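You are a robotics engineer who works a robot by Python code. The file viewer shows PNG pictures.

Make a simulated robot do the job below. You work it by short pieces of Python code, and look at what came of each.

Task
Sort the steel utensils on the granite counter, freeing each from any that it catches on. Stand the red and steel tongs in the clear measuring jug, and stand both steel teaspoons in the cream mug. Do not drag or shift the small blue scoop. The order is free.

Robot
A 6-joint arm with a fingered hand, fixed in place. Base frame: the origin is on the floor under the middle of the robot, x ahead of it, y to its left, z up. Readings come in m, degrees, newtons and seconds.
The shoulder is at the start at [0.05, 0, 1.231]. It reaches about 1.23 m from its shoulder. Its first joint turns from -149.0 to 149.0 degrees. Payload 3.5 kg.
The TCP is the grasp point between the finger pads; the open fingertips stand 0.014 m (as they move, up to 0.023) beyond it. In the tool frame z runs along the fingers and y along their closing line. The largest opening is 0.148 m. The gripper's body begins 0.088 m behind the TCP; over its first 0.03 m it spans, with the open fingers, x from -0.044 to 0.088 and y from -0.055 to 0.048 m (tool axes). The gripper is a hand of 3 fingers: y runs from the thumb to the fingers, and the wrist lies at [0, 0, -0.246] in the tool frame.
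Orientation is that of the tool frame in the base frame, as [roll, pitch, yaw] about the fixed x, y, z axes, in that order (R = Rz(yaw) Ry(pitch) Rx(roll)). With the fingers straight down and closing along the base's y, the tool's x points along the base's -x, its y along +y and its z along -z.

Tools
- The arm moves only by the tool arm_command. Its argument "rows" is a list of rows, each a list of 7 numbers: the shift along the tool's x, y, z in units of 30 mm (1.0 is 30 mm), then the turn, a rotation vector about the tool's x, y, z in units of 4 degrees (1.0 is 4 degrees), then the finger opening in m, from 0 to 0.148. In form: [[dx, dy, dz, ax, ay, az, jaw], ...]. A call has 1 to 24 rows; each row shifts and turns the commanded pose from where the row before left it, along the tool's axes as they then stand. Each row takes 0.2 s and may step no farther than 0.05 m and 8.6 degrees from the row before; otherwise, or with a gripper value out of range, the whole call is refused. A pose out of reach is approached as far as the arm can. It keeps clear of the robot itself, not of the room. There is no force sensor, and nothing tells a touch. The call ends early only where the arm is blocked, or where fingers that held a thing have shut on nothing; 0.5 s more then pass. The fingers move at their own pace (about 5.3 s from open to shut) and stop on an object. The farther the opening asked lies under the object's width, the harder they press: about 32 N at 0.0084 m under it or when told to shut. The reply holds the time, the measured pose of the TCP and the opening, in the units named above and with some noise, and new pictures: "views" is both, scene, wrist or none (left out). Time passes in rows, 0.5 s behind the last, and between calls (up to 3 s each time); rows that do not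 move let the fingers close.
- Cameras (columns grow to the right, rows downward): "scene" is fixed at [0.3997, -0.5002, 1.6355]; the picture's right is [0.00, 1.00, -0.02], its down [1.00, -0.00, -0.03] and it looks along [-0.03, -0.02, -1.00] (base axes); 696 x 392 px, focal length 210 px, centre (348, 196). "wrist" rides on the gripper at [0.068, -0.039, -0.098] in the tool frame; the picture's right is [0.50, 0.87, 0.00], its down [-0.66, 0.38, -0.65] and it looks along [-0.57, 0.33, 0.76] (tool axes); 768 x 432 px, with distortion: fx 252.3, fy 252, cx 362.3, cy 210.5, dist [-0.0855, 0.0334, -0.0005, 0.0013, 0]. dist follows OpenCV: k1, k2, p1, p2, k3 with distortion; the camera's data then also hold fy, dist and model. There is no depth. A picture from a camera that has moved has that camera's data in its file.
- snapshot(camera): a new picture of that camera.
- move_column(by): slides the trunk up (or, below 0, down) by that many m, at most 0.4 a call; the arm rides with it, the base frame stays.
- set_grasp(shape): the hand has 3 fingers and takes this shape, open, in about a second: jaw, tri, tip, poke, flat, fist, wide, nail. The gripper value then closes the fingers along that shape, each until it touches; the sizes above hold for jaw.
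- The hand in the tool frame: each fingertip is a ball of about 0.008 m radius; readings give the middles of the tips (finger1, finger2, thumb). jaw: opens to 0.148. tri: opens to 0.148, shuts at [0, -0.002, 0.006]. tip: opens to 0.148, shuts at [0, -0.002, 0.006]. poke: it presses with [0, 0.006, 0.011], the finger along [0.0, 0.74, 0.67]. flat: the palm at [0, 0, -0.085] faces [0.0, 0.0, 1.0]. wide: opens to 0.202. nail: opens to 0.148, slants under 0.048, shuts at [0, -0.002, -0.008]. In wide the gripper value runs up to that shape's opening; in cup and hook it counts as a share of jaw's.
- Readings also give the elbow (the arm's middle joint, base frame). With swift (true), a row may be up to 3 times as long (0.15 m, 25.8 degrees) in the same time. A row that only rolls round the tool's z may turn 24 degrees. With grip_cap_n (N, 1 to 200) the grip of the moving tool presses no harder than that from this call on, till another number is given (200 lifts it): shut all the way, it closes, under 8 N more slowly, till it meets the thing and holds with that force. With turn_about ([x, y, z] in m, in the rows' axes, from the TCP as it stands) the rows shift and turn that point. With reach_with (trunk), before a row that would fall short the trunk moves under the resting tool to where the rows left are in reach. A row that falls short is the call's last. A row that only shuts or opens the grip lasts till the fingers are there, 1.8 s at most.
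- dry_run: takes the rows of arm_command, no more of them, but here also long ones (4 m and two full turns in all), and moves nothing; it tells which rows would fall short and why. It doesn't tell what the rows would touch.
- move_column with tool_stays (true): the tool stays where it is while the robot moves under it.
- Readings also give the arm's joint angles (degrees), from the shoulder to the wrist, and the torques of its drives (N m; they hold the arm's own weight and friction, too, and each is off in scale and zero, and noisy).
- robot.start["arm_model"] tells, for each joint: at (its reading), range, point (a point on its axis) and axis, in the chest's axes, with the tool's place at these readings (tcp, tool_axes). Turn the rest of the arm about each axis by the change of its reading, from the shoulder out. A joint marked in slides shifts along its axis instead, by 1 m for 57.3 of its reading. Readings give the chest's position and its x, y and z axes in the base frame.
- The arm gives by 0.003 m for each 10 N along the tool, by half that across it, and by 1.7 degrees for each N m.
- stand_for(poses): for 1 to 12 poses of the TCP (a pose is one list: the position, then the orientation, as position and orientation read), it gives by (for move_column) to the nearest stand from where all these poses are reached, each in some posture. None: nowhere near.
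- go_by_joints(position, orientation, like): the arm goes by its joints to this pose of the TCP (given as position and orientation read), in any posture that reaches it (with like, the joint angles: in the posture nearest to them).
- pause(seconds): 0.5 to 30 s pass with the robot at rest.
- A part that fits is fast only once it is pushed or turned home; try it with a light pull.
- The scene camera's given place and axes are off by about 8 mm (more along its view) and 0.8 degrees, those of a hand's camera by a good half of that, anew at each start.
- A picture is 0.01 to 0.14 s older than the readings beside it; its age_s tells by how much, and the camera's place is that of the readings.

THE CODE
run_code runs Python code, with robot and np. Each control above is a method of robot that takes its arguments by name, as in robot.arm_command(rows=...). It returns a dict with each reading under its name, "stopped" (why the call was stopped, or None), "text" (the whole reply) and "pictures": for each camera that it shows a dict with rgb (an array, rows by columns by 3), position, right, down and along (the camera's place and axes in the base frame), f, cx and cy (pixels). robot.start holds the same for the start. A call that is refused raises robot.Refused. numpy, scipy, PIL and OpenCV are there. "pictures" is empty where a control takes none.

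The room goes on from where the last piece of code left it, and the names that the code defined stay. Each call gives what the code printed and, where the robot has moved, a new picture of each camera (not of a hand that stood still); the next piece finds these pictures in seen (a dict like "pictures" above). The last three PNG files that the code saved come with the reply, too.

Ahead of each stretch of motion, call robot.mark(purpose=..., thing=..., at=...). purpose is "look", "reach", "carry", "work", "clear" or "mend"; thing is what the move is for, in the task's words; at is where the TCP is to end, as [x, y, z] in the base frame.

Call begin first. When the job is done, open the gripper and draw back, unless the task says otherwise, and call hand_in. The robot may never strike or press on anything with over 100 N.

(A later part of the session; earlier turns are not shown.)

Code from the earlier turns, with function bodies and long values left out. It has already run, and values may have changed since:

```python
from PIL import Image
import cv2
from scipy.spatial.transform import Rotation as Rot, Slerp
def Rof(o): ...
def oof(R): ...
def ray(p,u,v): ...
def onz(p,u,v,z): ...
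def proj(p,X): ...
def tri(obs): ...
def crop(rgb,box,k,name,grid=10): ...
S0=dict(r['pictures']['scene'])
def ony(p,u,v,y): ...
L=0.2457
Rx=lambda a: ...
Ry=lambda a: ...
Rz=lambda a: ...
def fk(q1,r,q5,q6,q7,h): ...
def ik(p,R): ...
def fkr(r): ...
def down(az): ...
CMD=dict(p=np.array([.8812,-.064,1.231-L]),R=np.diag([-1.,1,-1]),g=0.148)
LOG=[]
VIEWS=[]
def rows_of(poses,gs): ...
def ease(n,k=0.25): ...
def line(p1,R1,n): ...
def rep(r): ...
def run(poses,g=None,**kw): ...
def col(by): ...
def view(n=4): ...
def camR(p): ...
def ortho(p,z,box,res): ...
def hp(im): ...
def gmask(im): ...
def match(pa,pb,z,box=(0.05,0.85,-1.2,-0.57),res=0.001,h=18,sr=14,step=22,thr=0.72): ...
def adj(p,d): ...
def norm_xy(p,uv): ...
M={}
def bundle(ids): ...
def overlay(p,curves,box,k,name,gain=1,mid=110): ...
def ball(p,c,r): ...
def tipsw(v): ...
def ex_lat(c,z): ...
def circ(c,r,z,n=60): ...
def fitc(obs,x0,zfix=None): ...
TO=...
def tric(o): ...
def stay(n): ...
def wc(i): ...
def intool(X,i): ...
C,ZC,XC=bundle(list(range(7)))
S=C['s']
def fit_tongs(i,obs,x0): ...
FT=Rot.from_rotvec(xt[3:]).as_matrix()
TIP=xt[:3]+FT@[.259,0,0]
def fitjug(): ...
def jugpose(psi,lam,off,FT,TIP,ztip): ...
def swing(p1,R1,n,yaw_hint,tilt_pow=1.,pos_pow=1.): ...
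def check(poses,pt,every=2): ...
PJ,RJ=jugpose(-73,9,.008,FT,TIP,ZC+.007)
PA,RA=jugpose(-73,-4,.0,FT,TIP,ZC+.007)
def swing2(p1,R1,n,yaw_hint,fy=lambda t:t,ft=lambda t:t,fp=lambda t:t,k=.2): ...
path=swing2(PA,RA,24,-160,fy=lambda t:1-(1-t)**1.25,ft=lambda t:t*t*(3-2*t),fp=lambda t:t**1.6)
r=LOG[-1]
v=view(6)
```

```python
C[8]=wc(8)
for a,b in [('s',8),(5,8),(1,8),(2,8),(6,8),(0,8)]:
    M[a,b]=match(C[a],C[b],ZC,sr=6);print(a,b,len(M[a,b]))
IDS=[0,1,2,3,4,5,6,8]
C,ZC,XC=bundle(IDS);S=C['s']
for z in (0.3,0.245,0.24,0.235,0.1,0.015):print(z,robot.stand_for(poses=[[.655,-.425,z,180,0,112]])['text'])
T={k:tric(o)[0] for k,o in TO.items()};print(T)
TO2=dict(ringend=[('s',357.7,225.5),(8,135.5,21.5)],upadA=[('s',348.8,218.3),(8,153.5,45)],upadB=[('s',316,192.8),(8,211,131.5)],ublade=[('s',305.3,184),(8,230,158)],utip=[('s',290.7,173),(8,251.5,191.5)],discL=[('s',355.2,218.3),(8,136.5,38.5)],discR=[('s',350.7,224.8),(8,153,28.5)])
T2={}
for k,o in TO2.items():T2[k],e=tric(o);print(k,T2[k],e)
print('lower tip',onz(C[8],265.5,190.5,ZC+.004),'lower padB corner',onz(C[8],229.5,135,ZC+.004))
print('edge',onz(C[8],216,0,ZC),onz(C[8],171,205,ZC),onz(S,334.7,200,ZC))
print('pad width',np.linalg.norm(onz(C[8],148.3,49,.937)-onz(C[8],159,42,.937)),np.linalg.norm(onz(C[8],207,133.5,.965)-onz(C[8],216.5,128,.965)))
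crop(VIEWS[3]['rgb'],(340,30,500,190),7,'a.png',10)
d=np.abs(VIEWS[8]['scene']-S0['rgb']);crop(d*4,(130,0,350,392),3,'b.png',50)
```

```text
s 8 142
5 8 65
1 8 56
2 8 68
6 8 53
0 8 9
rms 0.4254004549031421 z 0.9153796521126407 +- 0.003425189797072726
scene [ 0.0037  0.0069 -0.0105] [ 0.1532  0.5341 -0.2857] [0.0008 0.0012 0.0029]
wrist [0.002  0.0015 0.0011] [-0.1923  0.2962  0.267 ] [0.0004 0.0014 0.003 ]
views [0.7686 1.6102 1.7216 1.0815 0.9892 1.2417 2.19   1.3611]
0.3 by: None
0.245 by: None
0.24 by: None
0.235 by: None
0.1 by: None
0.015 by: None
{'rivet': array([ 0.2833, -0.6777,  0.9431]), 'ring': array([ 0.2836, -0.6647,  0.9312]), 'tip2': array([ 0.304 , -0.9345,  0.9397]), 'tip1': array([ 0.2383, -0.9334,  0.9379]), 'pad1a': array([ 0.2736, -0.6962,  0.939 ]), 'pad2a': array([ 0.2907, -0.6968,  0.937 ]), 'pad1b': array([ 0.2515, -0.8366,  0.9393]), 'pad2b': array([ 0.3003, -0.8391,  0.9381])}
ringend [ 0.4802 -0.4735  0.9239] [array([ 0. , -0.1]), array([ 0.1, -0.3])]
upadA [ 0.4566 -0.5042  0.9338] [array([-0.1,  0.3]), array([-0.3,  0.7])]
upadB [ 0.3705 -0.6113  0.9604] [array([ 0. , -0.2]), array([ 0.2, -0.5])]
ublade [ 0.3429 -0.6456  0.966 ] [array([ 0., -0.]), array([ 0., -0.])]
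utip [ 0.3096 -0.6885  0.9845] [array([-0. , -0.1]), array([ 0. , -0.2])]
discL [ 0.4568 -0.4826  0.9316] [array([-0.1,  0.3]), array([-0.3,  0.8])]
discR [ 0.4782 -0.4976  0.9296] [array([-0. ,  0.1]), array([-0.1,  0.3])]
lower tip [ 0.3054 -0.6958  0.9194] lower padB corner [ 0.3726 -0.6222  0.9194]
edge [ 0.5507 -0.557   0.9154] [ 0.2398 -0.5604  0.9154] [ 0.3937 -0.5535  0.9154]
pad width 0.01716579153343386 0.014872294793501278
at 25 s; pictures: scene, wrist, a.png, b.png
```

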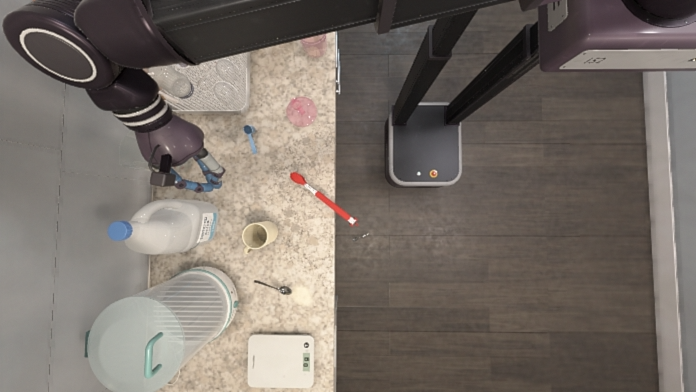

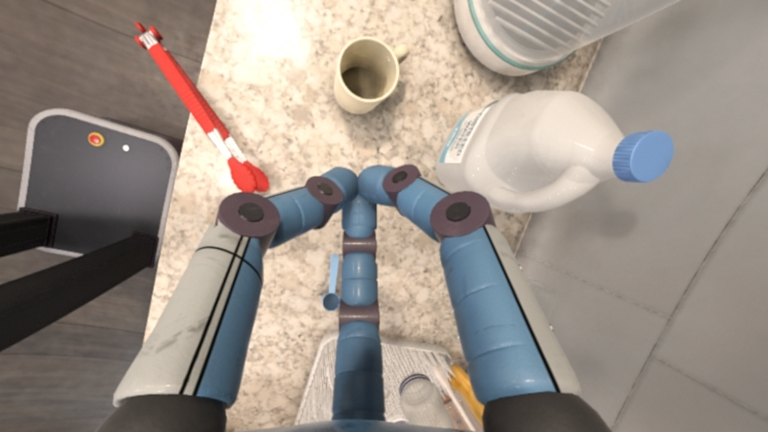

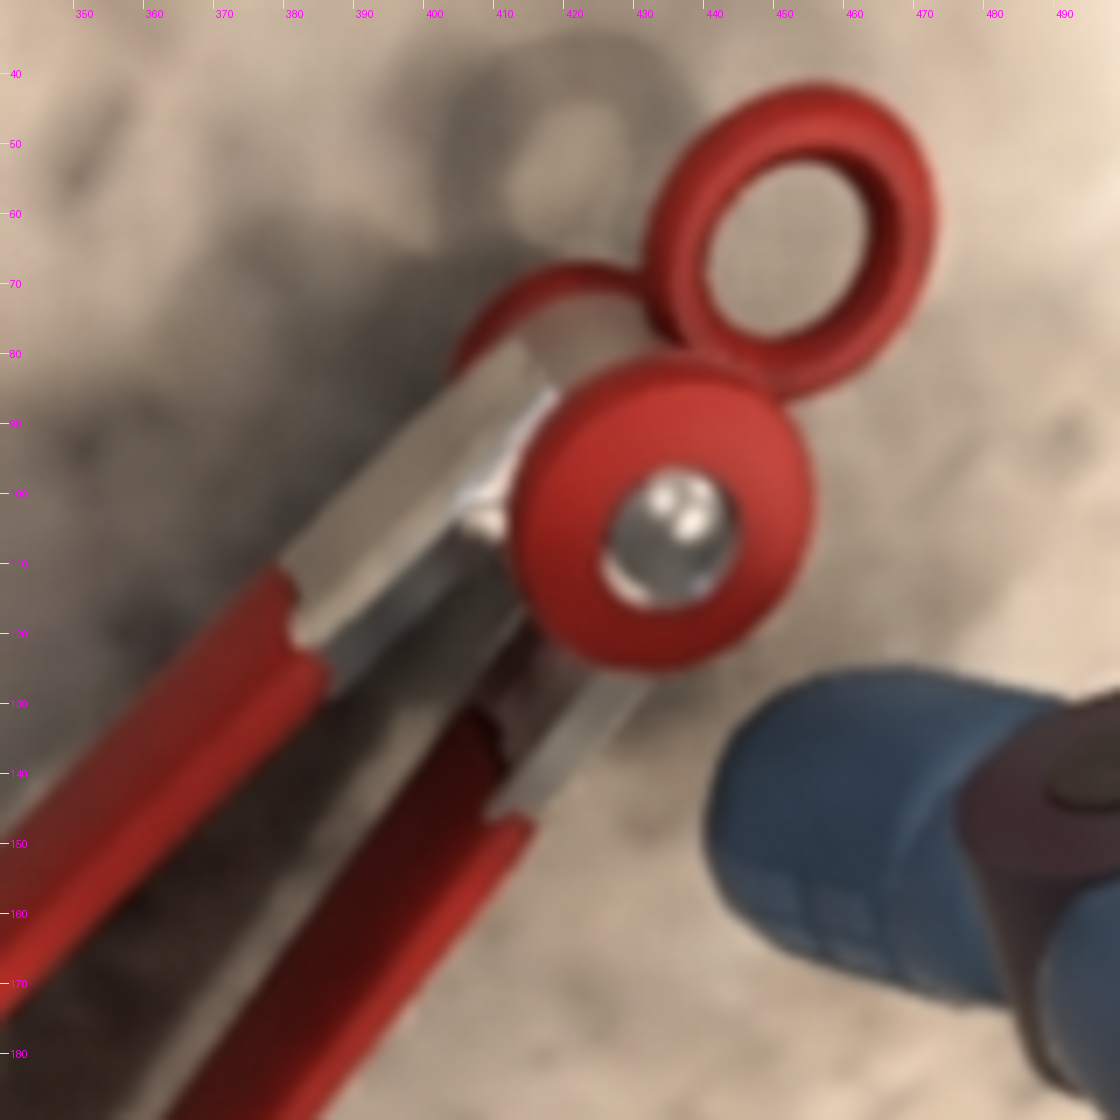

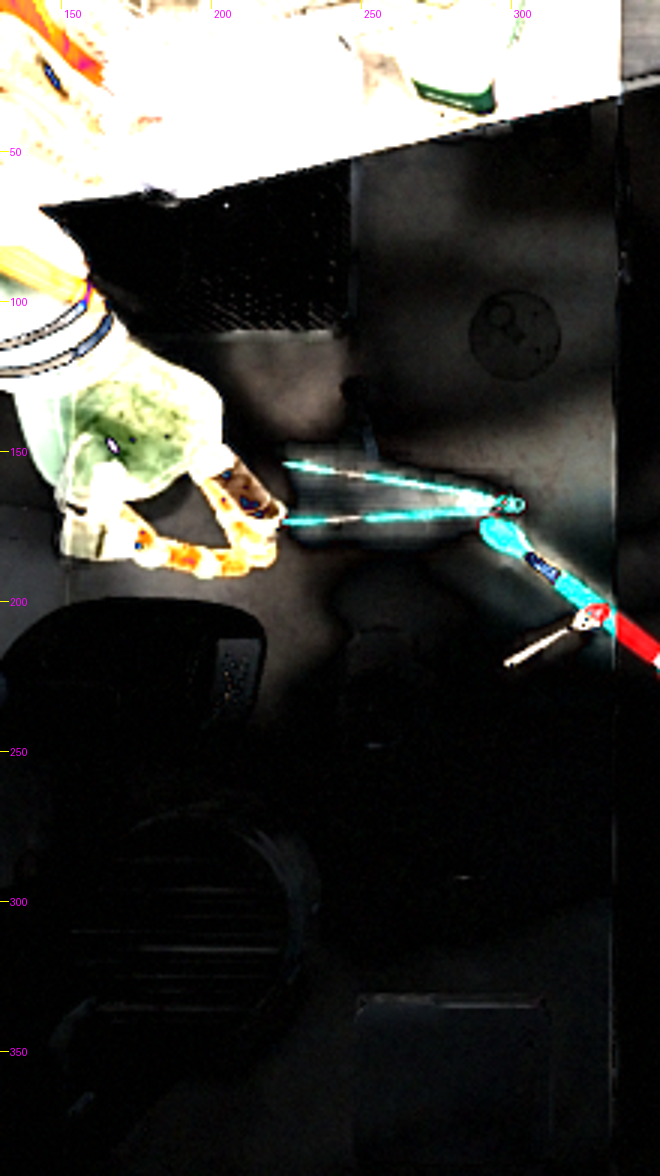

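```python
AZ=np.degrees(np.arctan2(-.6958+.4735,.3054-.4802));u=Rz(AZ)[:,0];print(AZ)
HG=np.array([.4802,-.4735,.924])+.0215*u
def side(az,pitch):
    z=Rz(az)@Ry(pitch)@[1,0,0];x=Rz(az-90)[:,0];return np.stack([x,np.cross(z,x),z],1)
RG=side(AZ,2)
PG=HG+u*(.024-.006);PG[2]=ZC+.0065
PP=PG-.06*u
print(PG,ik(PG,RG),ik(PP,RG))
def jpath(p1,R1,n,k=.2):
    a=ik(CMD['p'],CMD['R']);b=ik(p1,R1);b[5]=a[5]
    return [fk(*(a+(b-a)*t)) for t in ease(n,k)]
path=jpath(PP,RG,22);check(path,np.zeros(3))
```

```text
-128.17884763521565
[ 0.4558 -0.5046  0.9219] [ 29.1934   0.6387 -87.9752 -98.98   -89.6838   0.9305] [  23.9683    0.6508  -87.9369 -104.2017  -89.4936    0.9305]
max step 0.03689263677015543 11.703616035216232
[ 0.37  -0.773  1.212] [ 0.37  -0.773  1.212] [ 75.34   0.81  27.68 -84.69  17.85   1.43]
[ 0.384 -0.742  1.196] [ 0.384 -0.742  1.196] [ 71.26   0.79  18.51 -86.24   9.33   1.43]
[ 0.397 -0.701  1.184] [ 0.397 -0.701  1.184] [ 65.28   0.78   5.05 -88.51  -3.16   1.43]
[ 0.404 -0.667  1.186] [ 0.404 -0.667  1.186] [ 59.3    0.76  -8.41 -90.78 -15.66   1.43]
[ 0.411 -0.637  1.201] [ 0.411 -0.637  1.201] [ 53.32   0.74 -21.87 -93.05 -28.15   1.43]
[ 0.419 -0.61   1.229] [ 0.419 -0.61   1.229] [ 47.34   0.72 -35.33 -95.32 -40.65   1.43]
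[ 0.432 -0.581  1.268] [ 0.432 -0.581  1.268] [ 41.36   0.7  -48.79 -97.59 -53.14   1.43]
[ 0.45  -0.547  1.316] [ 0.45  -0.547  1.316] [ 35.38   0.69 -62.24 -99.87 -65.64   1.43]
[ 0.472 -0.505  1.37 ] [ 0.472 -0.505  1.37 ] [  29.4     0.67  -75.7  -102.14  -78.13    1.43]
[ 0.488 -0.47   1.408] [ 0.488 -0.47   1.408] [  25.33    0.65  -84.88 -103.69  -86.65    1.43]
[ 0.493 -0.457  1.42 ] [ 0.493 -0.457  1.42 ] [  23.97    0.65  -87.94 -104.2   -89.49    1.43]
every row is in reach
fingertips at the last pose, as now bent (base frame): [[0.481, -0.458, 1.416], [0.492, -0.466, 1.417], [0.487, -0.463, 1.428]]
at 25 s; pictures: scene, wrist
```

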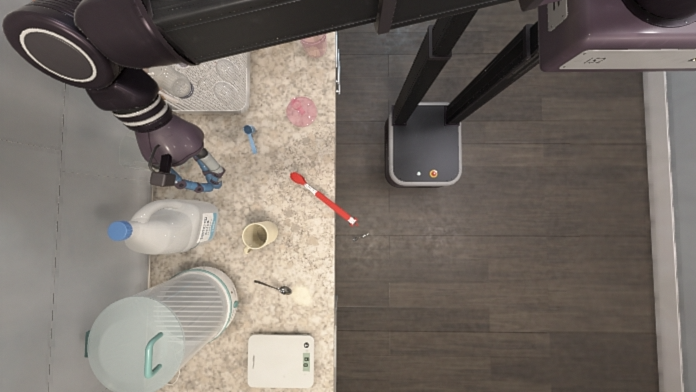

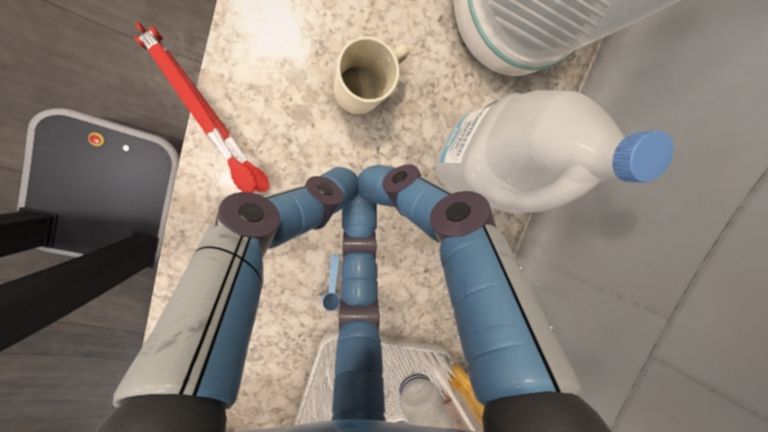

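```python
def run(poses,g=None,**kw):
    if g is None:g=CMD['g']
    gs=list(g) if hasattr(g,'__len__') else [g]*len(poses)
    r=robot.arm_command(rows=rows_of(poses,gs),**kw)
    CMD.update(p=poses[-1][0].copy(),R=poses[-1][1].copy(),g=gs[-1]);rep(r)
    if r['stopped']:
        CMD.update(p=np.array(r['position']),R=Rof(r['orientation']));raise RuntimeError(r['stopped'])
    return r
robot.mark(purpose='mend',thing='red and steel tongs',at=PG.round(3).tolist())
r=run(path,g=np.minimum(.06,np.arange(1,23)*.014),swift=True)
col(-0.40)
v=view()
Image.fromarray(v['rgb'].astype(np.uint8)).save('a.png')
Image.fromarray(v['scene'].astype(np.uint8)).save('b.png')
col(PP[2]-CMD['p'][2])
v=view()
```

```text
t 29.5 stop None pos [0.4917, -0.4576, 1.4199] err mm [-1.2 -0.2 -0.4] deg [-0.1  0.1 -0. ] gap 0.0604 
 q [24.0, 0.0, 5.2, 6.9, -88.0, -104.2, -89.5] tq [-0.34, -0.02, -0.08, -0.11, -1.04, -0.1, -0.05] h 1.4294 tips [[0.0328, 0.0194, 0.0067], [-0.0328, 0.0184, 0.0055], [0.0008, -0.0379, 0.0059]]
t 34.4 stop None pos [0.4915, -0.4564, 1.02] err mm [-1.4  1.  -0.3] deg [ 0.1  0.1 -0. ] gap 0.0604 
 q [24.0, 0.0, 5.2, 6.9, -87.9, -104.2, -89.6] tq [0.06, -0.03, -0.16, -0.01, -0.9, -0.01, -0.02] h 1.0297 tips [[0.0328, 0.0194, 0.0067], [-0.0328, 0.0184, 0.0055], [0.0008, -0.0379, 0.0059]]
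view 9 cam in tool [ 0.0672 -0.0388 -0.0966]
t 36.0 stop None pos [0.4913, -0.4577, 0.9222] err mm [-1.6 -0.3  0.3] deg [ 0.1  0.1 -0. ] gap 0.0604 
 q [24.0, 0.0, 5.2, 6.9, -87.9, -104.2, -89.6] tq [-0.31, -0.01, 0.31, 0.09, -1.05, -0.05, -0.05] h 0.9305 tips [[0.0328, 0.0194, 0.0067], [-0.0328, 0.0184, 0.0055], [0.0008, -0.0379, 0.0059]]
view 10 cam in tool [ 0.0694 -0.0401 -0.097 ]
at 36 s; pictures: scene, wrist, a.png, b.png
```

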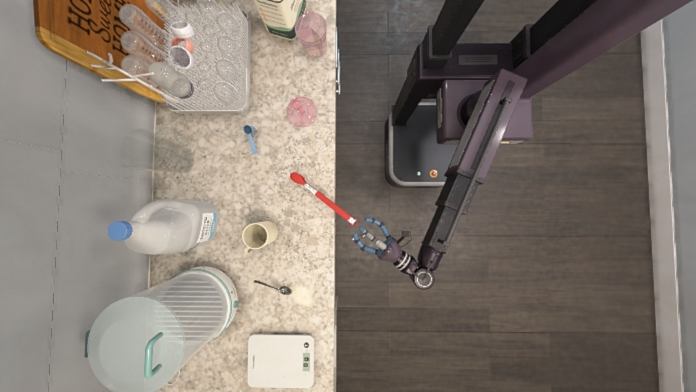

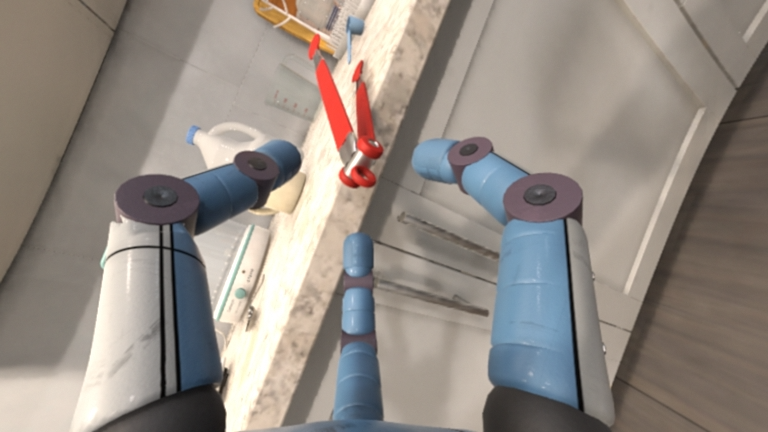

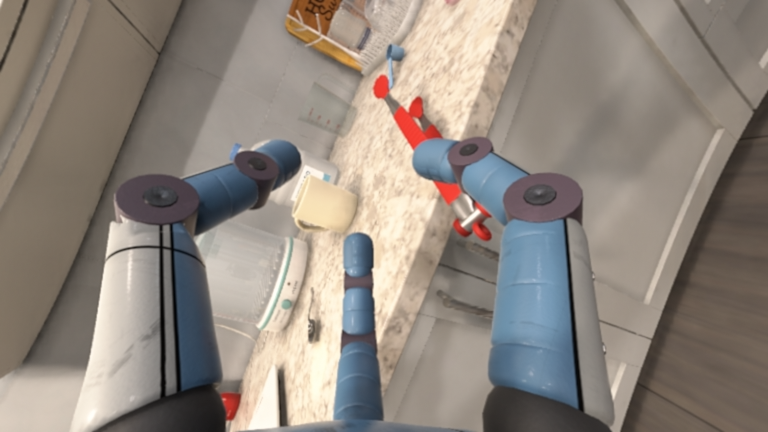

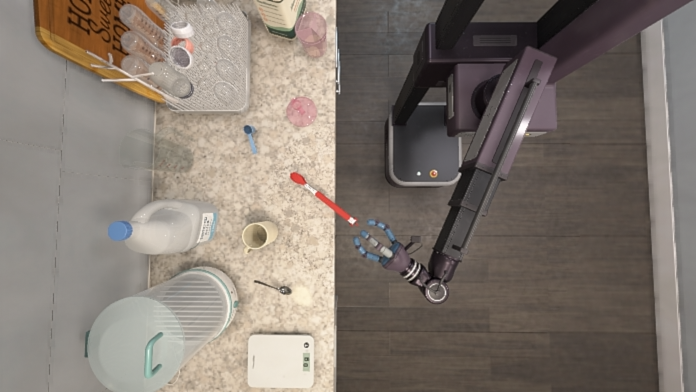

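```python
for i in(9,10):C[i]=wc(i)
for a,b in [('s',9),(8,9),(1,9),(2,9),(0,9),(5,9)]:
    M[a,b]=match(C[a],C[b],ZC,sr=10,box=(0.05,0.85,-1.0,-0.555));print(a,b,len(M[a,b]))
IDS+=[9]
C,ZC,XC=bundle(IDS);S=C['s'];C[10]=wc(10)
crop(VIEWS[10]['rgb'],(295,25,400,195),7,'a.png',10)
im1=crop((VIEWS[9]['rgb']-120)*1.6+130,(0,0,200,400),3,'b.png',20);im2=crop((VIEWS[10]['rgb']-120)*1.6+130,(0,0,200,400),3,'b.png',20)
Image.fromarray(np.hstack([im1,im2])).save('b.png')
im1=crop(VIEWS[9]['rgb'],(435,190,505,250),10,'c.png',10);im2=crop(VIEWS[10]['scene'],(335,205,405,265),10,'c.png',10)
Image.fromarray(np.hstack([im1,im2])).save('c.png')
```

```text
s 9 0
8 9 1
1 9 0
2 9 1
0 9 1
5 9 0
rms 0.4261256797076001 z 0.9154999892744874 +- 0.0008373274464290687
scene [ 0.0037  0.007  -0.0105] [ 0.1599  0.5318 -0.2734] [0.0007 0.0008 0.0011]
wrist [0.002  0.0016 0.001 ] [-0.1935  0.2847  0.2645] [0.0003 0.0004 0.0009]
views [0.7708 1.6195 1.7274 1.0644 0.972  1.239  2.2181 1.3019 0.8273]
at 36 s; pictures: a.png, b.png, c.png
```

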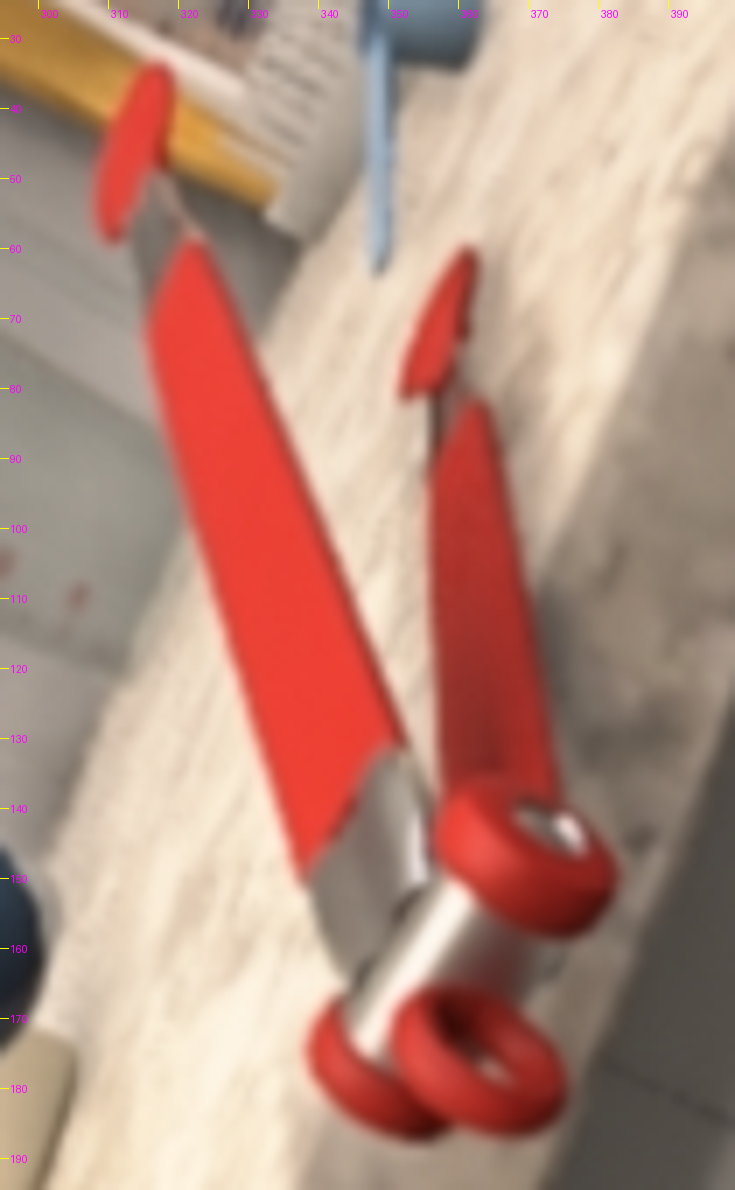

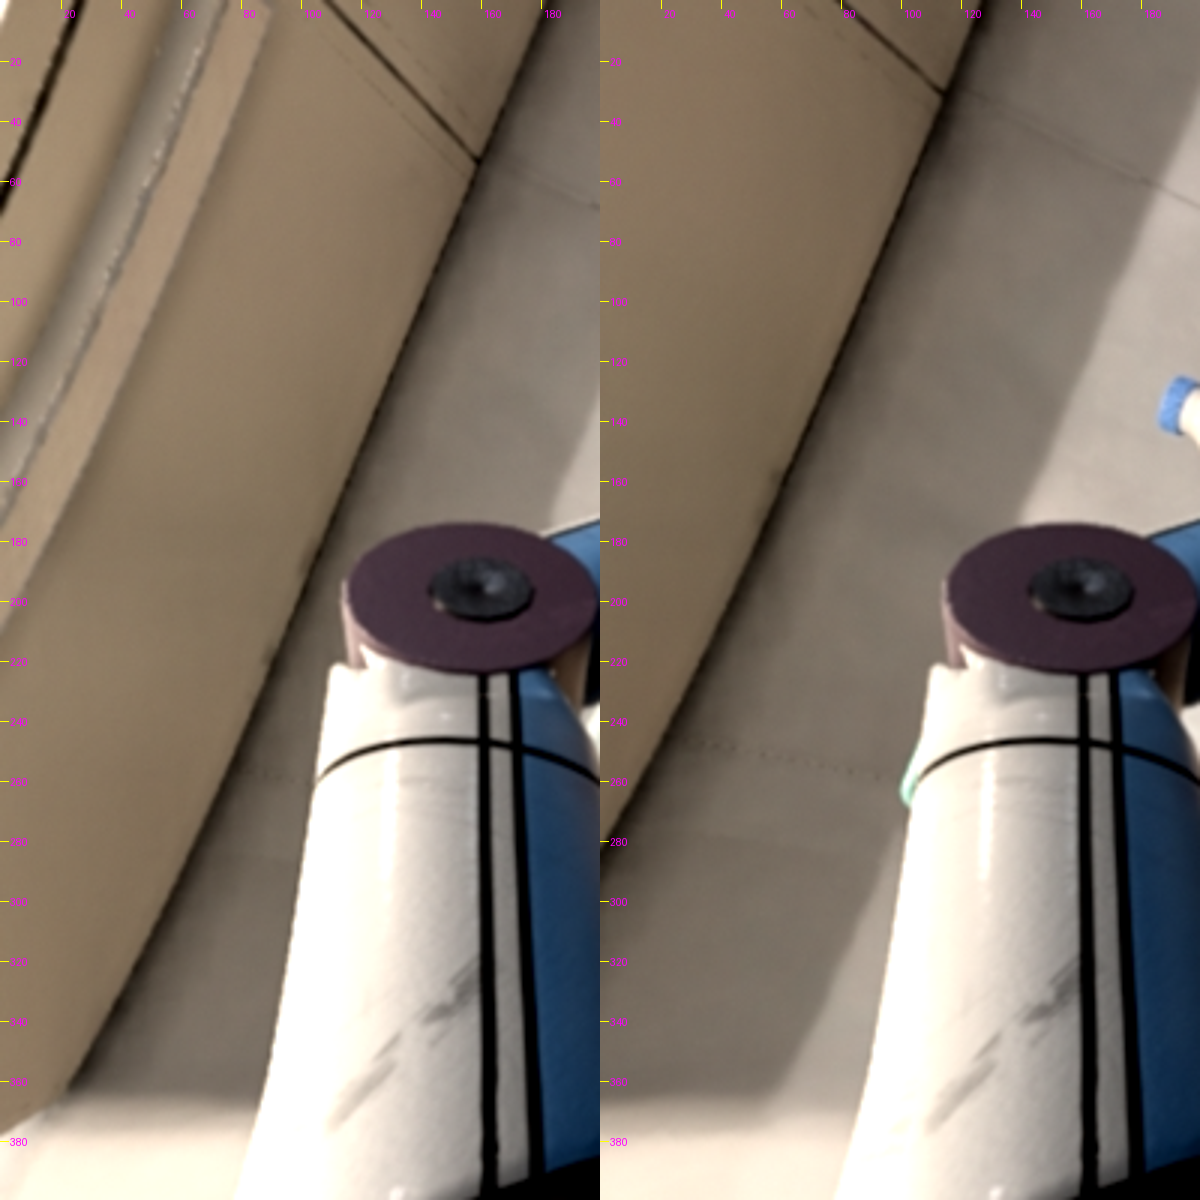

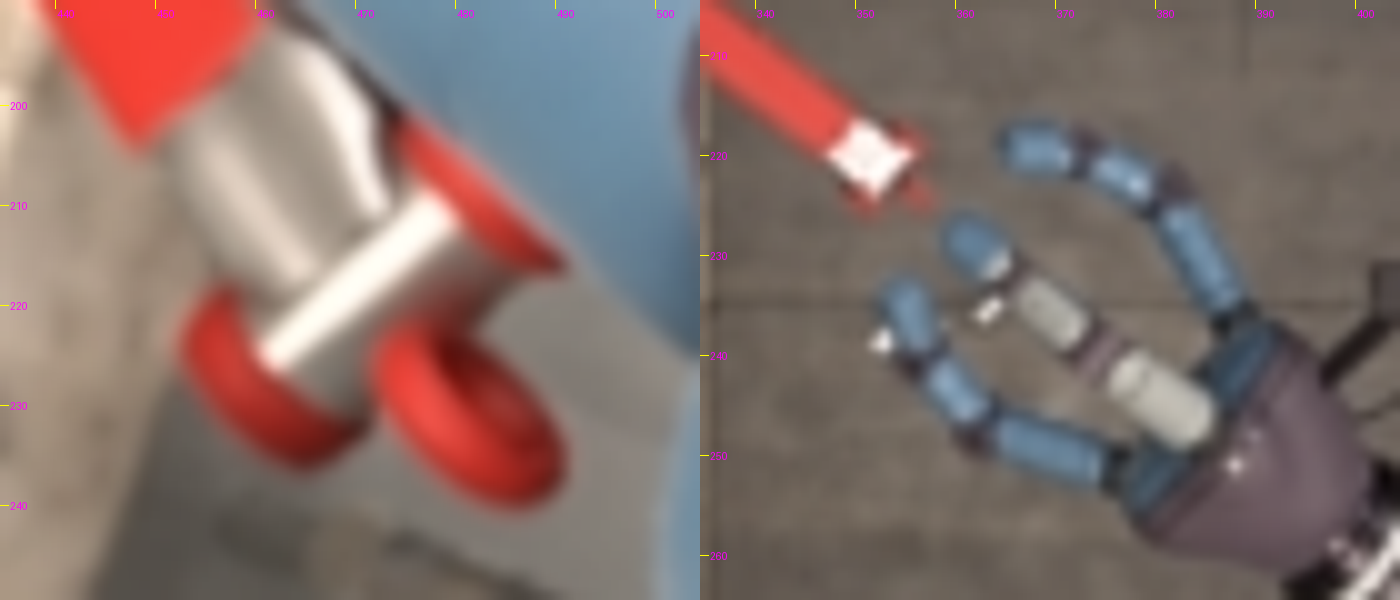

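```python
print('cab back',tric([(9,159,53),(10,114,31)]),ony(C[9],159,53,-1.197),ony(C[10],114,31,-1.197),ony(C[10],10,265,-1.197))
zc=ony(C[9],159,53,-1.197)[2]
for uv in[(88,8),(0,210),(75,0),(0,165),(26,0),(0,70)]:print(uv,onz(C[9],*uv,zc),onz(C[9],*uv,zc-.02))
TO3=dict(ring=[(9,481.5,231),(10,363,176),('s',356,224),(8,140,27)],rivet=[(10,373.5,143.3),(8,136.5,42),('s',354.8,217.3)],upadA=[(9,454.5,198),(10,344,139.5),('s',348.8,218.3),(8,153.5,45)],upadAfar=[(9,448,205),(10,338.5,152),(8,159,42)],discfar=[(9,461.5,227),(10,349,176.5),(8,155.5,32)],upadB=[('s',316,192.8),(8,211,131.5),(10,318.5,64)])
for k,o in TO3.items():
    X,e=tric(o);print(k,X,intool(X,10),e)
print('edge top',[ony(C[10],*uv,-.5575) for uv in[(400,35),(370,108),(338,190)]])
print(proj(S,tipsw(VIEWS[10])),proj(C[10],tipsw(VIEWS[10])))
overlay(C[10],[ball(C[10],c,.008) for c in tipsw(VIEWS[10])],(220,100,500,320),4,'a.png')
```

```text
cab back (array([ 0.2982, -1.1851,  1.4547]), [array([ 0.1, -0.2]), array([-0. ,  0.3])]) [ 0.296  -1.197   1.4602] [ 0.2948 -1.197   1.4617] [ 0.9463 -1.197   1.4615]
(88, 8) [ 0.3382 -0.9637  1.4602] [ 0.3463 -0.9326  1.4402]
(0, 210) [ 0.7328 -0.9656  1.4602] [ 0.7211 -0.9344  1.4402]
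(75, 0) [ 0.343  -0.9405  1.4602] [ 0.3508 -0.9105  1.4402]
(0, 165) [ 0.6481 -0.9348  1.4602] [ 0.6407 -0.9052  1.4402]
(26, 0) [ 0.3923 -0.8863  1.4602] [ 0.3977 -0.859   1.4402]
(0, 70) [ 0.5013 -0.8877  1.4602] [ 0.5012 -0.8603  1.4402]
ring [ 0.4774 -0.477   0.9171] [-0.001   0.0043  0.0239] [array([-0.5, -2.6]), array([-0. , -0.2]), array([0.7, 0.3]), array([2.1, 0.6])]
rivet [ 0.4551 -0.4801  0.9196] [0.0146 0.0012 0.04  ] [array([-2.1, -4.2]), array([3.9, 2.2]), array([1. , 0.6])]
upadA [ 0.4579 -0.5028  0.9294] [-0.0016 -0.0092  0.0559] [array([-0.1, -3.4]), array([0.2, 1.8]), array([0.4, 0.6]), array([0.9, 0.8])]
upadAfar [ 0.4657 -0.5067  0.9289] [-0.0102 -0.0086  0.0541] [array([ 0.1, -1.6]), array([0.5, 1.1]), array([-0. , -0.6])]
discfar [ 0.4791 -0.4943  0.9191] [-0.013   0.0018  0.0364] [array([-0. , -1.6]), array([0.9, 0.7]), array([-0. , -0.8])]
upadB [ 0.3703 -0.6115  0.9631] [ 0.0001 -0.0477  0.1941] [array([-0.2, -0.3]), array([-0.5, -0.6]), array([0.2, 0.7])]
edge top [array([ 0.3311, -0.5575,  0.9082]), array([ 0.4066, -0.5575,  0.9081]), array([ 0.4861, -0.5575,  0.9071])]
[[366.4857 219.5603]
 [355.1686 234.4741]
 [361.3447 228.413 ]] [[426.9963 157.023 ]
 [357.1629 240.296 ]
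 [286.9701 156.954 ]]
at 36 s; pictures: a.png
```

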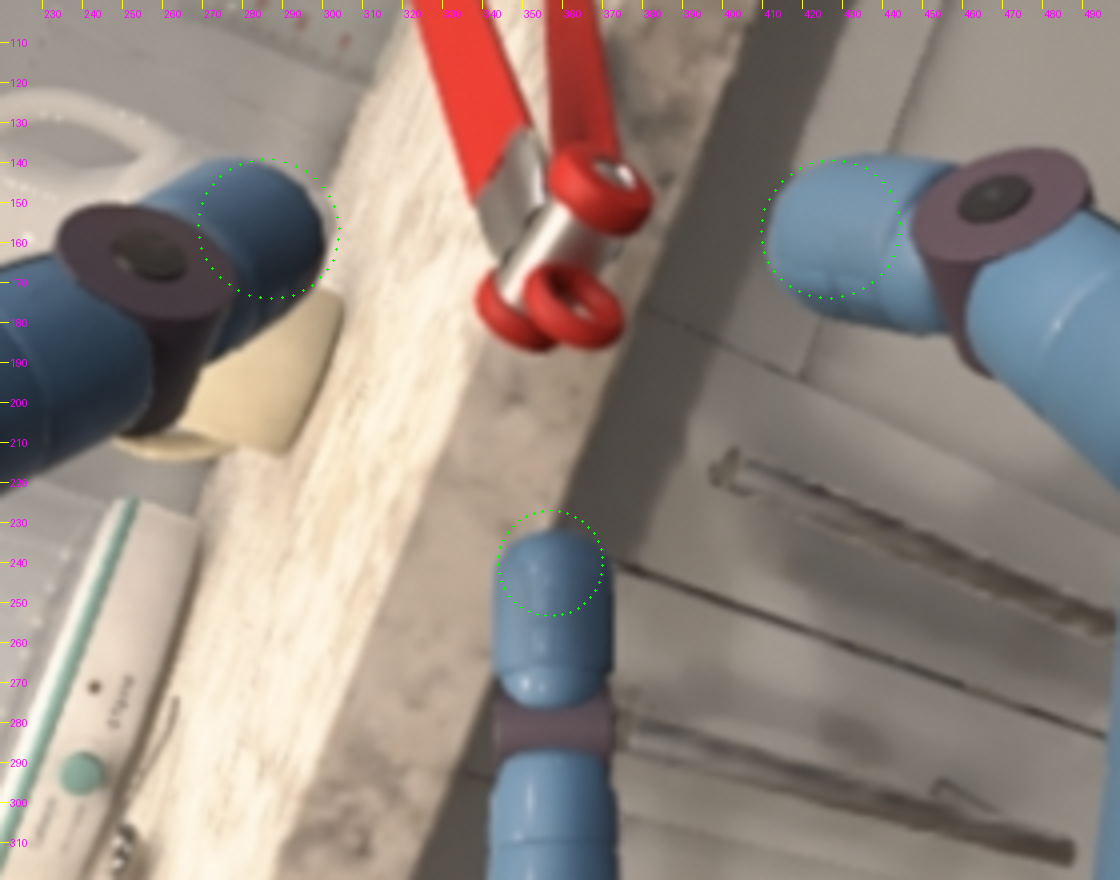

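```python
def match_img(pa,pb,z,reg,h=9,sr=5,step=10,thr=.75,ss=3):
    # warp pa into pb's picture over the counter plane and match there
    u0,v0,u1,v1=reg;U,V=np.meshgrid((np.arange((u1-u0)*ss)+.5)/ss+u0-.5,(np.arange((v1-v0)*ss)+.5)/ss+v0-.5)
    d=norm_xy(pb,np.c_[U.ravel(),V.ravel()])@camR(pb).T;t=(z-pb['position'][2])/d[:,2];P=pb['position']+d*t[:,None]
    ok=(t>0)&(P[:,1]<-.562)&(P[:,1]>-1.18)&(np.abs(P[:,0]-.45)<.6);uv=proj(pa,P)
    dd=P-pa['position'];ok&=dd@pa['along']/np.linalg.norm(dd,axis=1)>.45;uv[~ok]=-10
    uv=uv.reshape(*U.shape,2).astype(np.float32);A=cv2.remap(pa['rgb'].astype(np.float32),uv[...,0],uv[...,1],cv2.INTER_LINEAR)
    sz=(u1-u0,v1-v0);gm=lambda im:(im[...,0]>110)&(im[...,0]>im[...,2]+6)&(im[...,0]<im[...,1]*1.25)
    ma=cv2.resize(gm(A).astype(np.float32),sz,interpolation=cv2.INTER_AREA);A=cv2.resize(A,sz,interpolation=cv2.INTER_AREA);B=pb['rgb'][v0:v1,u0:u1].astype(np.float32);mb=gm(B)
    def h_(im):
        g=np.log(cv2.cvtColor(im,cv2.COLOR_RGB2GRAY)+10);return cv2.GaussianBlur(g,(0,0),.8)-cv2.GaussianBlur(g,(0,0),3)
    a,b=h_(A),h_(B);out=[]
    for i in range(h+sr,a.shape[0]-h-sr,step):
        for j in range(h+sr,a.shape[1]-h-sr,step):
            if ma[i-h-3:i+h+4,j-h-3:j+h+4].mean()<.995 or mb[i-h-3:i+h+4,j-h-3:j+h+4].mean()<.995:continue
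            c=cv2.matchTemplate(b[i-h-sr:i+h+sr+1,j-h-sr:j+h+sr+1],a[i-h:i+h+1,j-h:j+h+1],cv2.TM_CCOEFF_NORMED);k,l=np.unravel_index(c.argmax(),c.shape)
            if c[k,l]<thr or min(k,l)==0 or max(k,l)==2*sr:continue
            dk=.5*(c[k-1,l]-c[k+1,l])/(c[k-1,l]-2*c[k,l]+c[k+1,l]);dl=.5*(c[k,l-1]-c[k,l+1])/(c[k,l-1]-2*c[k,l]+c[k,l+1])
            out.append([*uv[i*ss+ss//2,j*ss+ss//2],u0+j+l-sr+dl,v0+i+k-sr+dk])
    return np.array(out).reshape(-1,4)
for a in ['s',8,1,2,0,5]:
    M[a,9]=match_img(C[a],C[9],ZC,(230,0,540,432));print(a,len(M[a,9]))
C,ZC,XC=bundle(IDS);S=C['s'];C[10]=wc(10)
for k,o in TO3.items():
    X,e=tric(o);print(k,X,intool(X,10),e)
print('edge',onz(C[8],216,0,ZC),onz(C[8],171,205,ZC),onz(S,334.7,200,ZC),onz(C[0],290,64,ZC))
print('edge top',[ony(C[10],*uv,-.556) for uv in[(400,35),(370,108),(338,190)]])
print(intool(VIEWS[10]['position'],10),Rof(VIEWS[10]['r']['orientation']).T@camR(VIEWS[10]))
```

```text
s 60
8 18
1 27
2 2
0 12
5 2
rms 0.46268870694621944 z 0.9097451500778417 +- 0.00047762467207332256
scene [ 0.0031  0.0087 -0.0056] [ 0.1678  0.5272 -0.2653] [0.0007 0.0007 0.001 ]
wrist [ 0.0024 -0.0008  0.0061] [-0.1936  0.279   0.2773] [0.0003 0.0003 0.0006]
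views [1.3189 1.4997 1.634  1.2922 1.2028 1.0315 2.4453 1.223  0.8067]
ring [ 0.4767 -0.4796  0.9169] [-0.002   0.0044  0.0264] [array([ 0.1, -0.3]), array([-1.5,  1.8]), array([ 0.2, -0.2]), array([0.4, 0.6])]
rivet [ 0.4553 -0.4821  0.9186] [0.0132 0.0022 0.0415] [array([-2.3, -1. ]), array([2.2, 1.9]), array([0.7, 0.3])]
upadA [ 0.4574 -0.5051  0.9291] [-0.0027 -0.0089  0.0579] [array([ 0.5, -1.3]), array([-1.1,  3.4]), array([-0.1,  0.1]), array([-0.8,  0.9])]
upadAfar [ 0.4643 -0.5106  0.9283] [-0.0115 -0.0082  0.058 ] [array([-0. , -0.5]), array([-0.7,  2. ]), array([-0.4,  0.7])]
discfar [ 0.4776 -0.4983  0.9186] [-0.0144  0.0022  0.0405] [array([-0.3, -0.5]), array([-0.3,  1.6]), array([-0.3,  0.5])]
upadB [ 0.3712 -0.6124  0.9611] [-0.0012 -0.0457  0.1944] [array([-0.4, -0.5]), array([-1.7, -0.6]), array([0.2, 2.3])]
edge [ 0.5523 -0.5579  0.9097] [ 0.241  -0.5612  0.9097] [ 0.3951 -0.5544  0.9097] [ 0.4217 -0.5544  0.9097]
edge top [array([ 0.3336, -0.556 ,  0.9085]), array([ 0.4069, -0.556 ,  0.9084]), array([ 0.484 , -0.556 ,  0.9074])]
[ 0.0684 -0.0396 -0.0982] [[ 0.4994 -0.6553 -0.5668]
 [ 0.8664  0.3766  0.328 ]
 [-0.0015 -0.6548  0.7558]]
at 36 s; pictures: none, as the robot has not moved
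```

```python
col(-0.0065)
r=run(line(CMD['p']+.059*u-.001*RG[:,0],RG,7))
v=view();C[11]=wc(11)
crop(v['rgb'],(260,90,480,300),5,'a.png',10)
crop(v['scene'],(325,195,395,255),14,'b.png',10)
```

```text
t 36.7 stop None pos [0.4908, -0.456, 0.9155] err mm [-2.1  1.4  0.1] deg [ 0.1  0.1 -0. ] gap 0.0604 
 q [24.0, 0.0, 5.2, 6.9, -87.8, -104.2, -89.6] tq [0.13, -0.01, 0.03, 0.0, -0.88, 0.0, 0.01] h 0.9246 tips [[0.0328, 0.0194, 0.0067], [-0.0328, 0.0184, 0.0055], [0.0008, -0.0379, 0.0059]]
t 38.5 stop None pos [0.4557, -0.504, 0.9152] err mm [-1.5  0.4 -0.2] deg [ 0.2 -0.1 -0. ] gap 0.0604 
 q [29.1, 0.0, 4.9, 6.5, -87.8, -99.1, -89.8] tq [0.39, -0.02, 0.3, -0.11, -1.0, 0.08, -0.02] h 0.9247 tips [[0.0328, 0.0194, 0.0067], [-0.0328, 0.0184, 0.0055], [0.0008, -0.0379, 0.0059]]
view 11 cam in tool [ 0.0685 -0.0401 -0.0946]
at 38 s; pictures: scene, wrist, a.png, b.png
```

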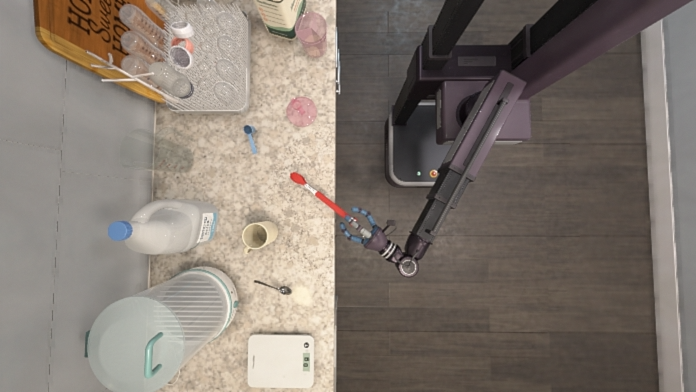

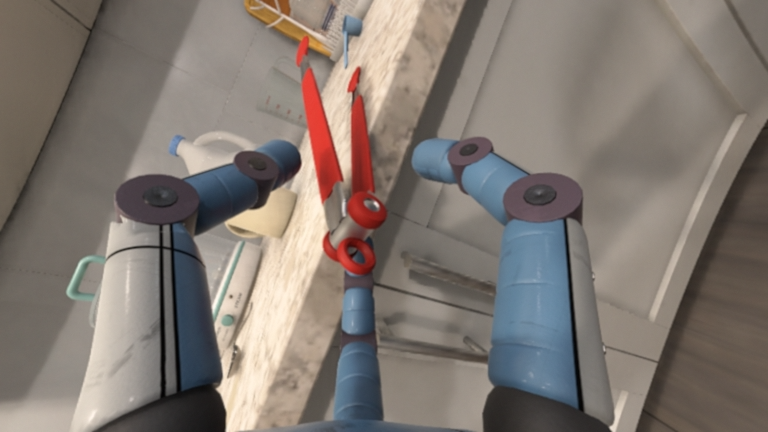

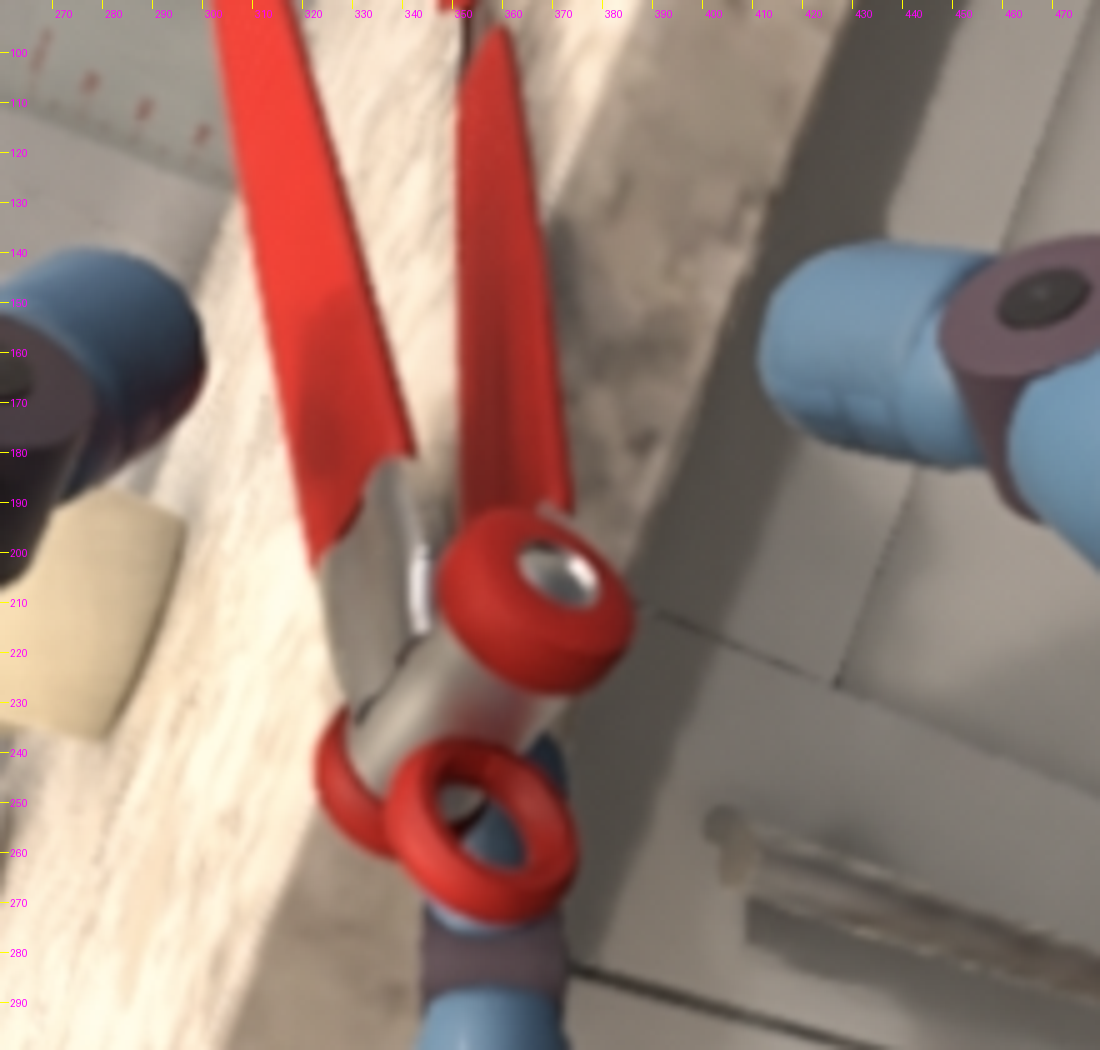

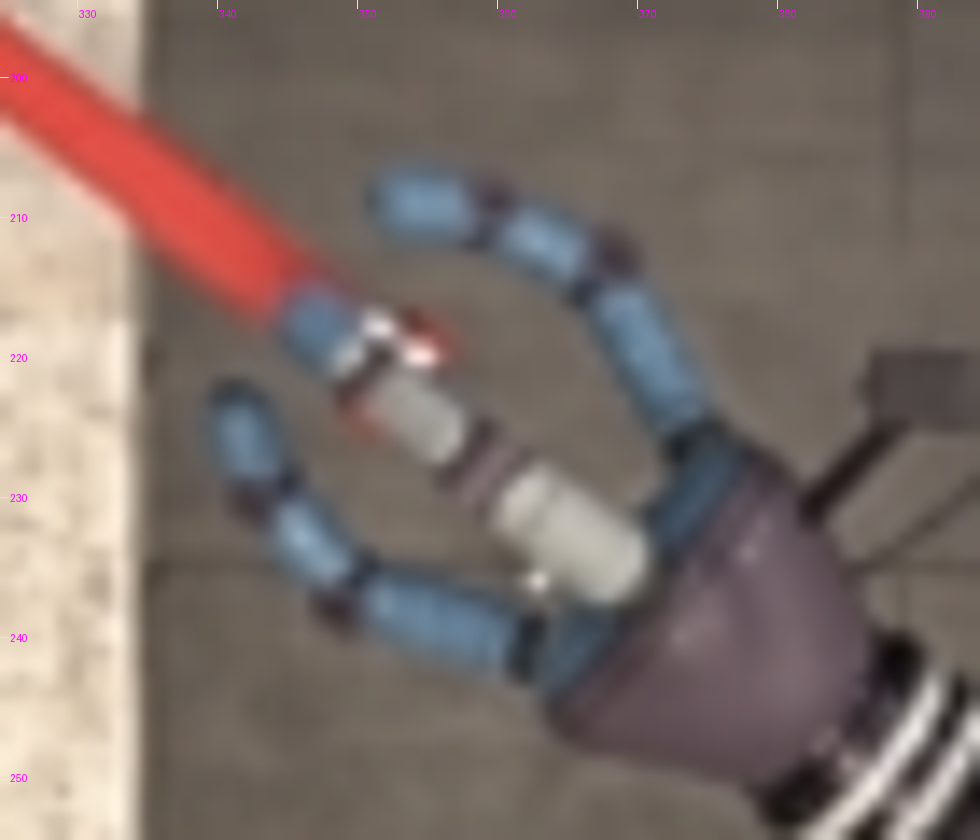

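```python
# camera fixed in the tool frame
Rs=[Rof(VIEWS[i]['r']['orientation']).T@camR(VIEWS[i]) for i in IDS+[10,11]];ps=[intool(VIEWS[i]['position'],i) for i in IDS+[10,11]]
Rn=Rot.from_matrix(Rs).mean().as_matrix();print(Rn,np.mean(ps,0),np.std(ps,0))
CT=dict(VIEWS[11]);CT.update(position=np.array([.068,-.0392,-.098]),right=Rn[:,0],down=Rn[:,1],along=Rn[:,2]);CT=adj(CT,XC[6:12])
def onx(p,u,v,x):
    o,d=ray(p,u,v); return o+d*(x-o[0])/d[0]
def ct(i):return {**CT,'rgb':VIEWS[i]['rgb']}
for k,uv in dict(ring=(356,255.5),rivet=(371.5,204.5),upadAfar=(322.5,204),discfar=(338,245)).items():
    X,e=tric(TO3[k]+[(11,*uv)]);Xt=intool(X,11);print(k,Xt,onx(CT,*uv,Xt[0]))
print('ring x=0',onx(CT,356,255.5,0),'upad near',onx(CT,342.5,181,.0088),'upad far',onx(CT,322.5,204,-.0088),'lpad near',onx(CT,374.5,192.5,.0088),onx(CT,368,190,.0088))
overlay(ct(11),[ball(CT,np.array(c),.008) for c in VIEWS[11]['r']['fingertips']],(220,100,500,320),4,'a.png')
print(proj(S,tipsw(VIEWS[11])))
```

```text
[[ 0.5009 -0.6549 -0.5659]
 [ 0.8655  0.3791  0.3273]
 [ 0.0001 -0.6538  0.7567]] [ 0.0667 -0.0392 -0.0978] [0.0009 0.0009 0.001 ]
ring [-0.0011 -0.0005 -0.0317] [-0.0011  0.0012 -0.0311]
rivet [ 0.0141 -0.0025 -0.017 ] [ 0.0141 -0.0006 -0.0173]
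upadAfar [-0.0105 -0.0134  0.0001] [-0.0105 -0.0127  0.0016]
discfar [-0.0135 -0.0027 -0.0175] [-0.0135 -0.0014 -0.0175]
ring x=0 [ 0.      0.0006 -0.0322] upad near [ 0.0088 -0.0114 -0.0023] upad far [-0.0088 -0.0132 -0.0005] lpad near [0.0088 0.005  0.0002] [ 0.0088  0.0015 -0.0002]
[[353.579  208.9445]
 [342.2872 223.7435]
 [347.3529 216.785 ]]
at 38 s; pictures: a.png
```

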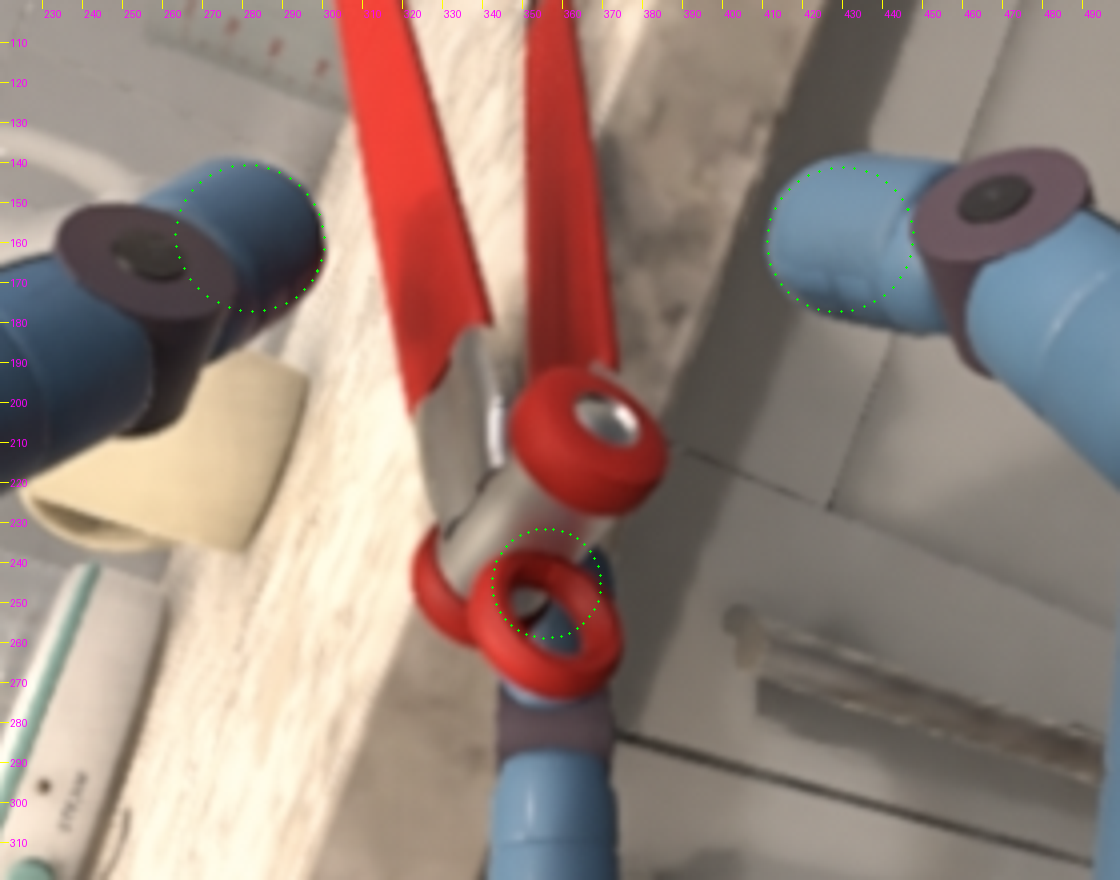

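```python
def look(box=(260,20,480,300),k=4,sbox=(280,160,400,260),sk=9):
    v=view();i=len(VIEWS)-1;C[i]=wc(i)
    crop(v['rgb'],box,k,'a.png',10)
    if sbox:crop(v['scene'],sbox,sk,'b.png',10)
    return v
r=run(stay(1),g=0.025,grip_cap_n=2)
v=look()
```

```text
t 43.6 stop None pos [0.4558, -0.5041, 0.9153] err mm [-1.4  0.3 -0.1] deg [ 0.1  0.  -0. ] gap 0.03 
 q [29.1, 0.0, 4.9, 6.5, -87.8, -99.1, -89.8] tq [-0.07, 0.01, -0.04, 0.19, -0.7, 0.0, -0.02] h 0.9247 tips [[0.0161, 0.0102, 0.0044], [-0.0176, 0.0104, 0.0048], [0.0002, -0.0225, 0.0062]]
view 12 cam in tool [ 0.0684 -0.0402 -0.0947]
at 44 s; pictures: scene, wrist, a.png, b.png
```

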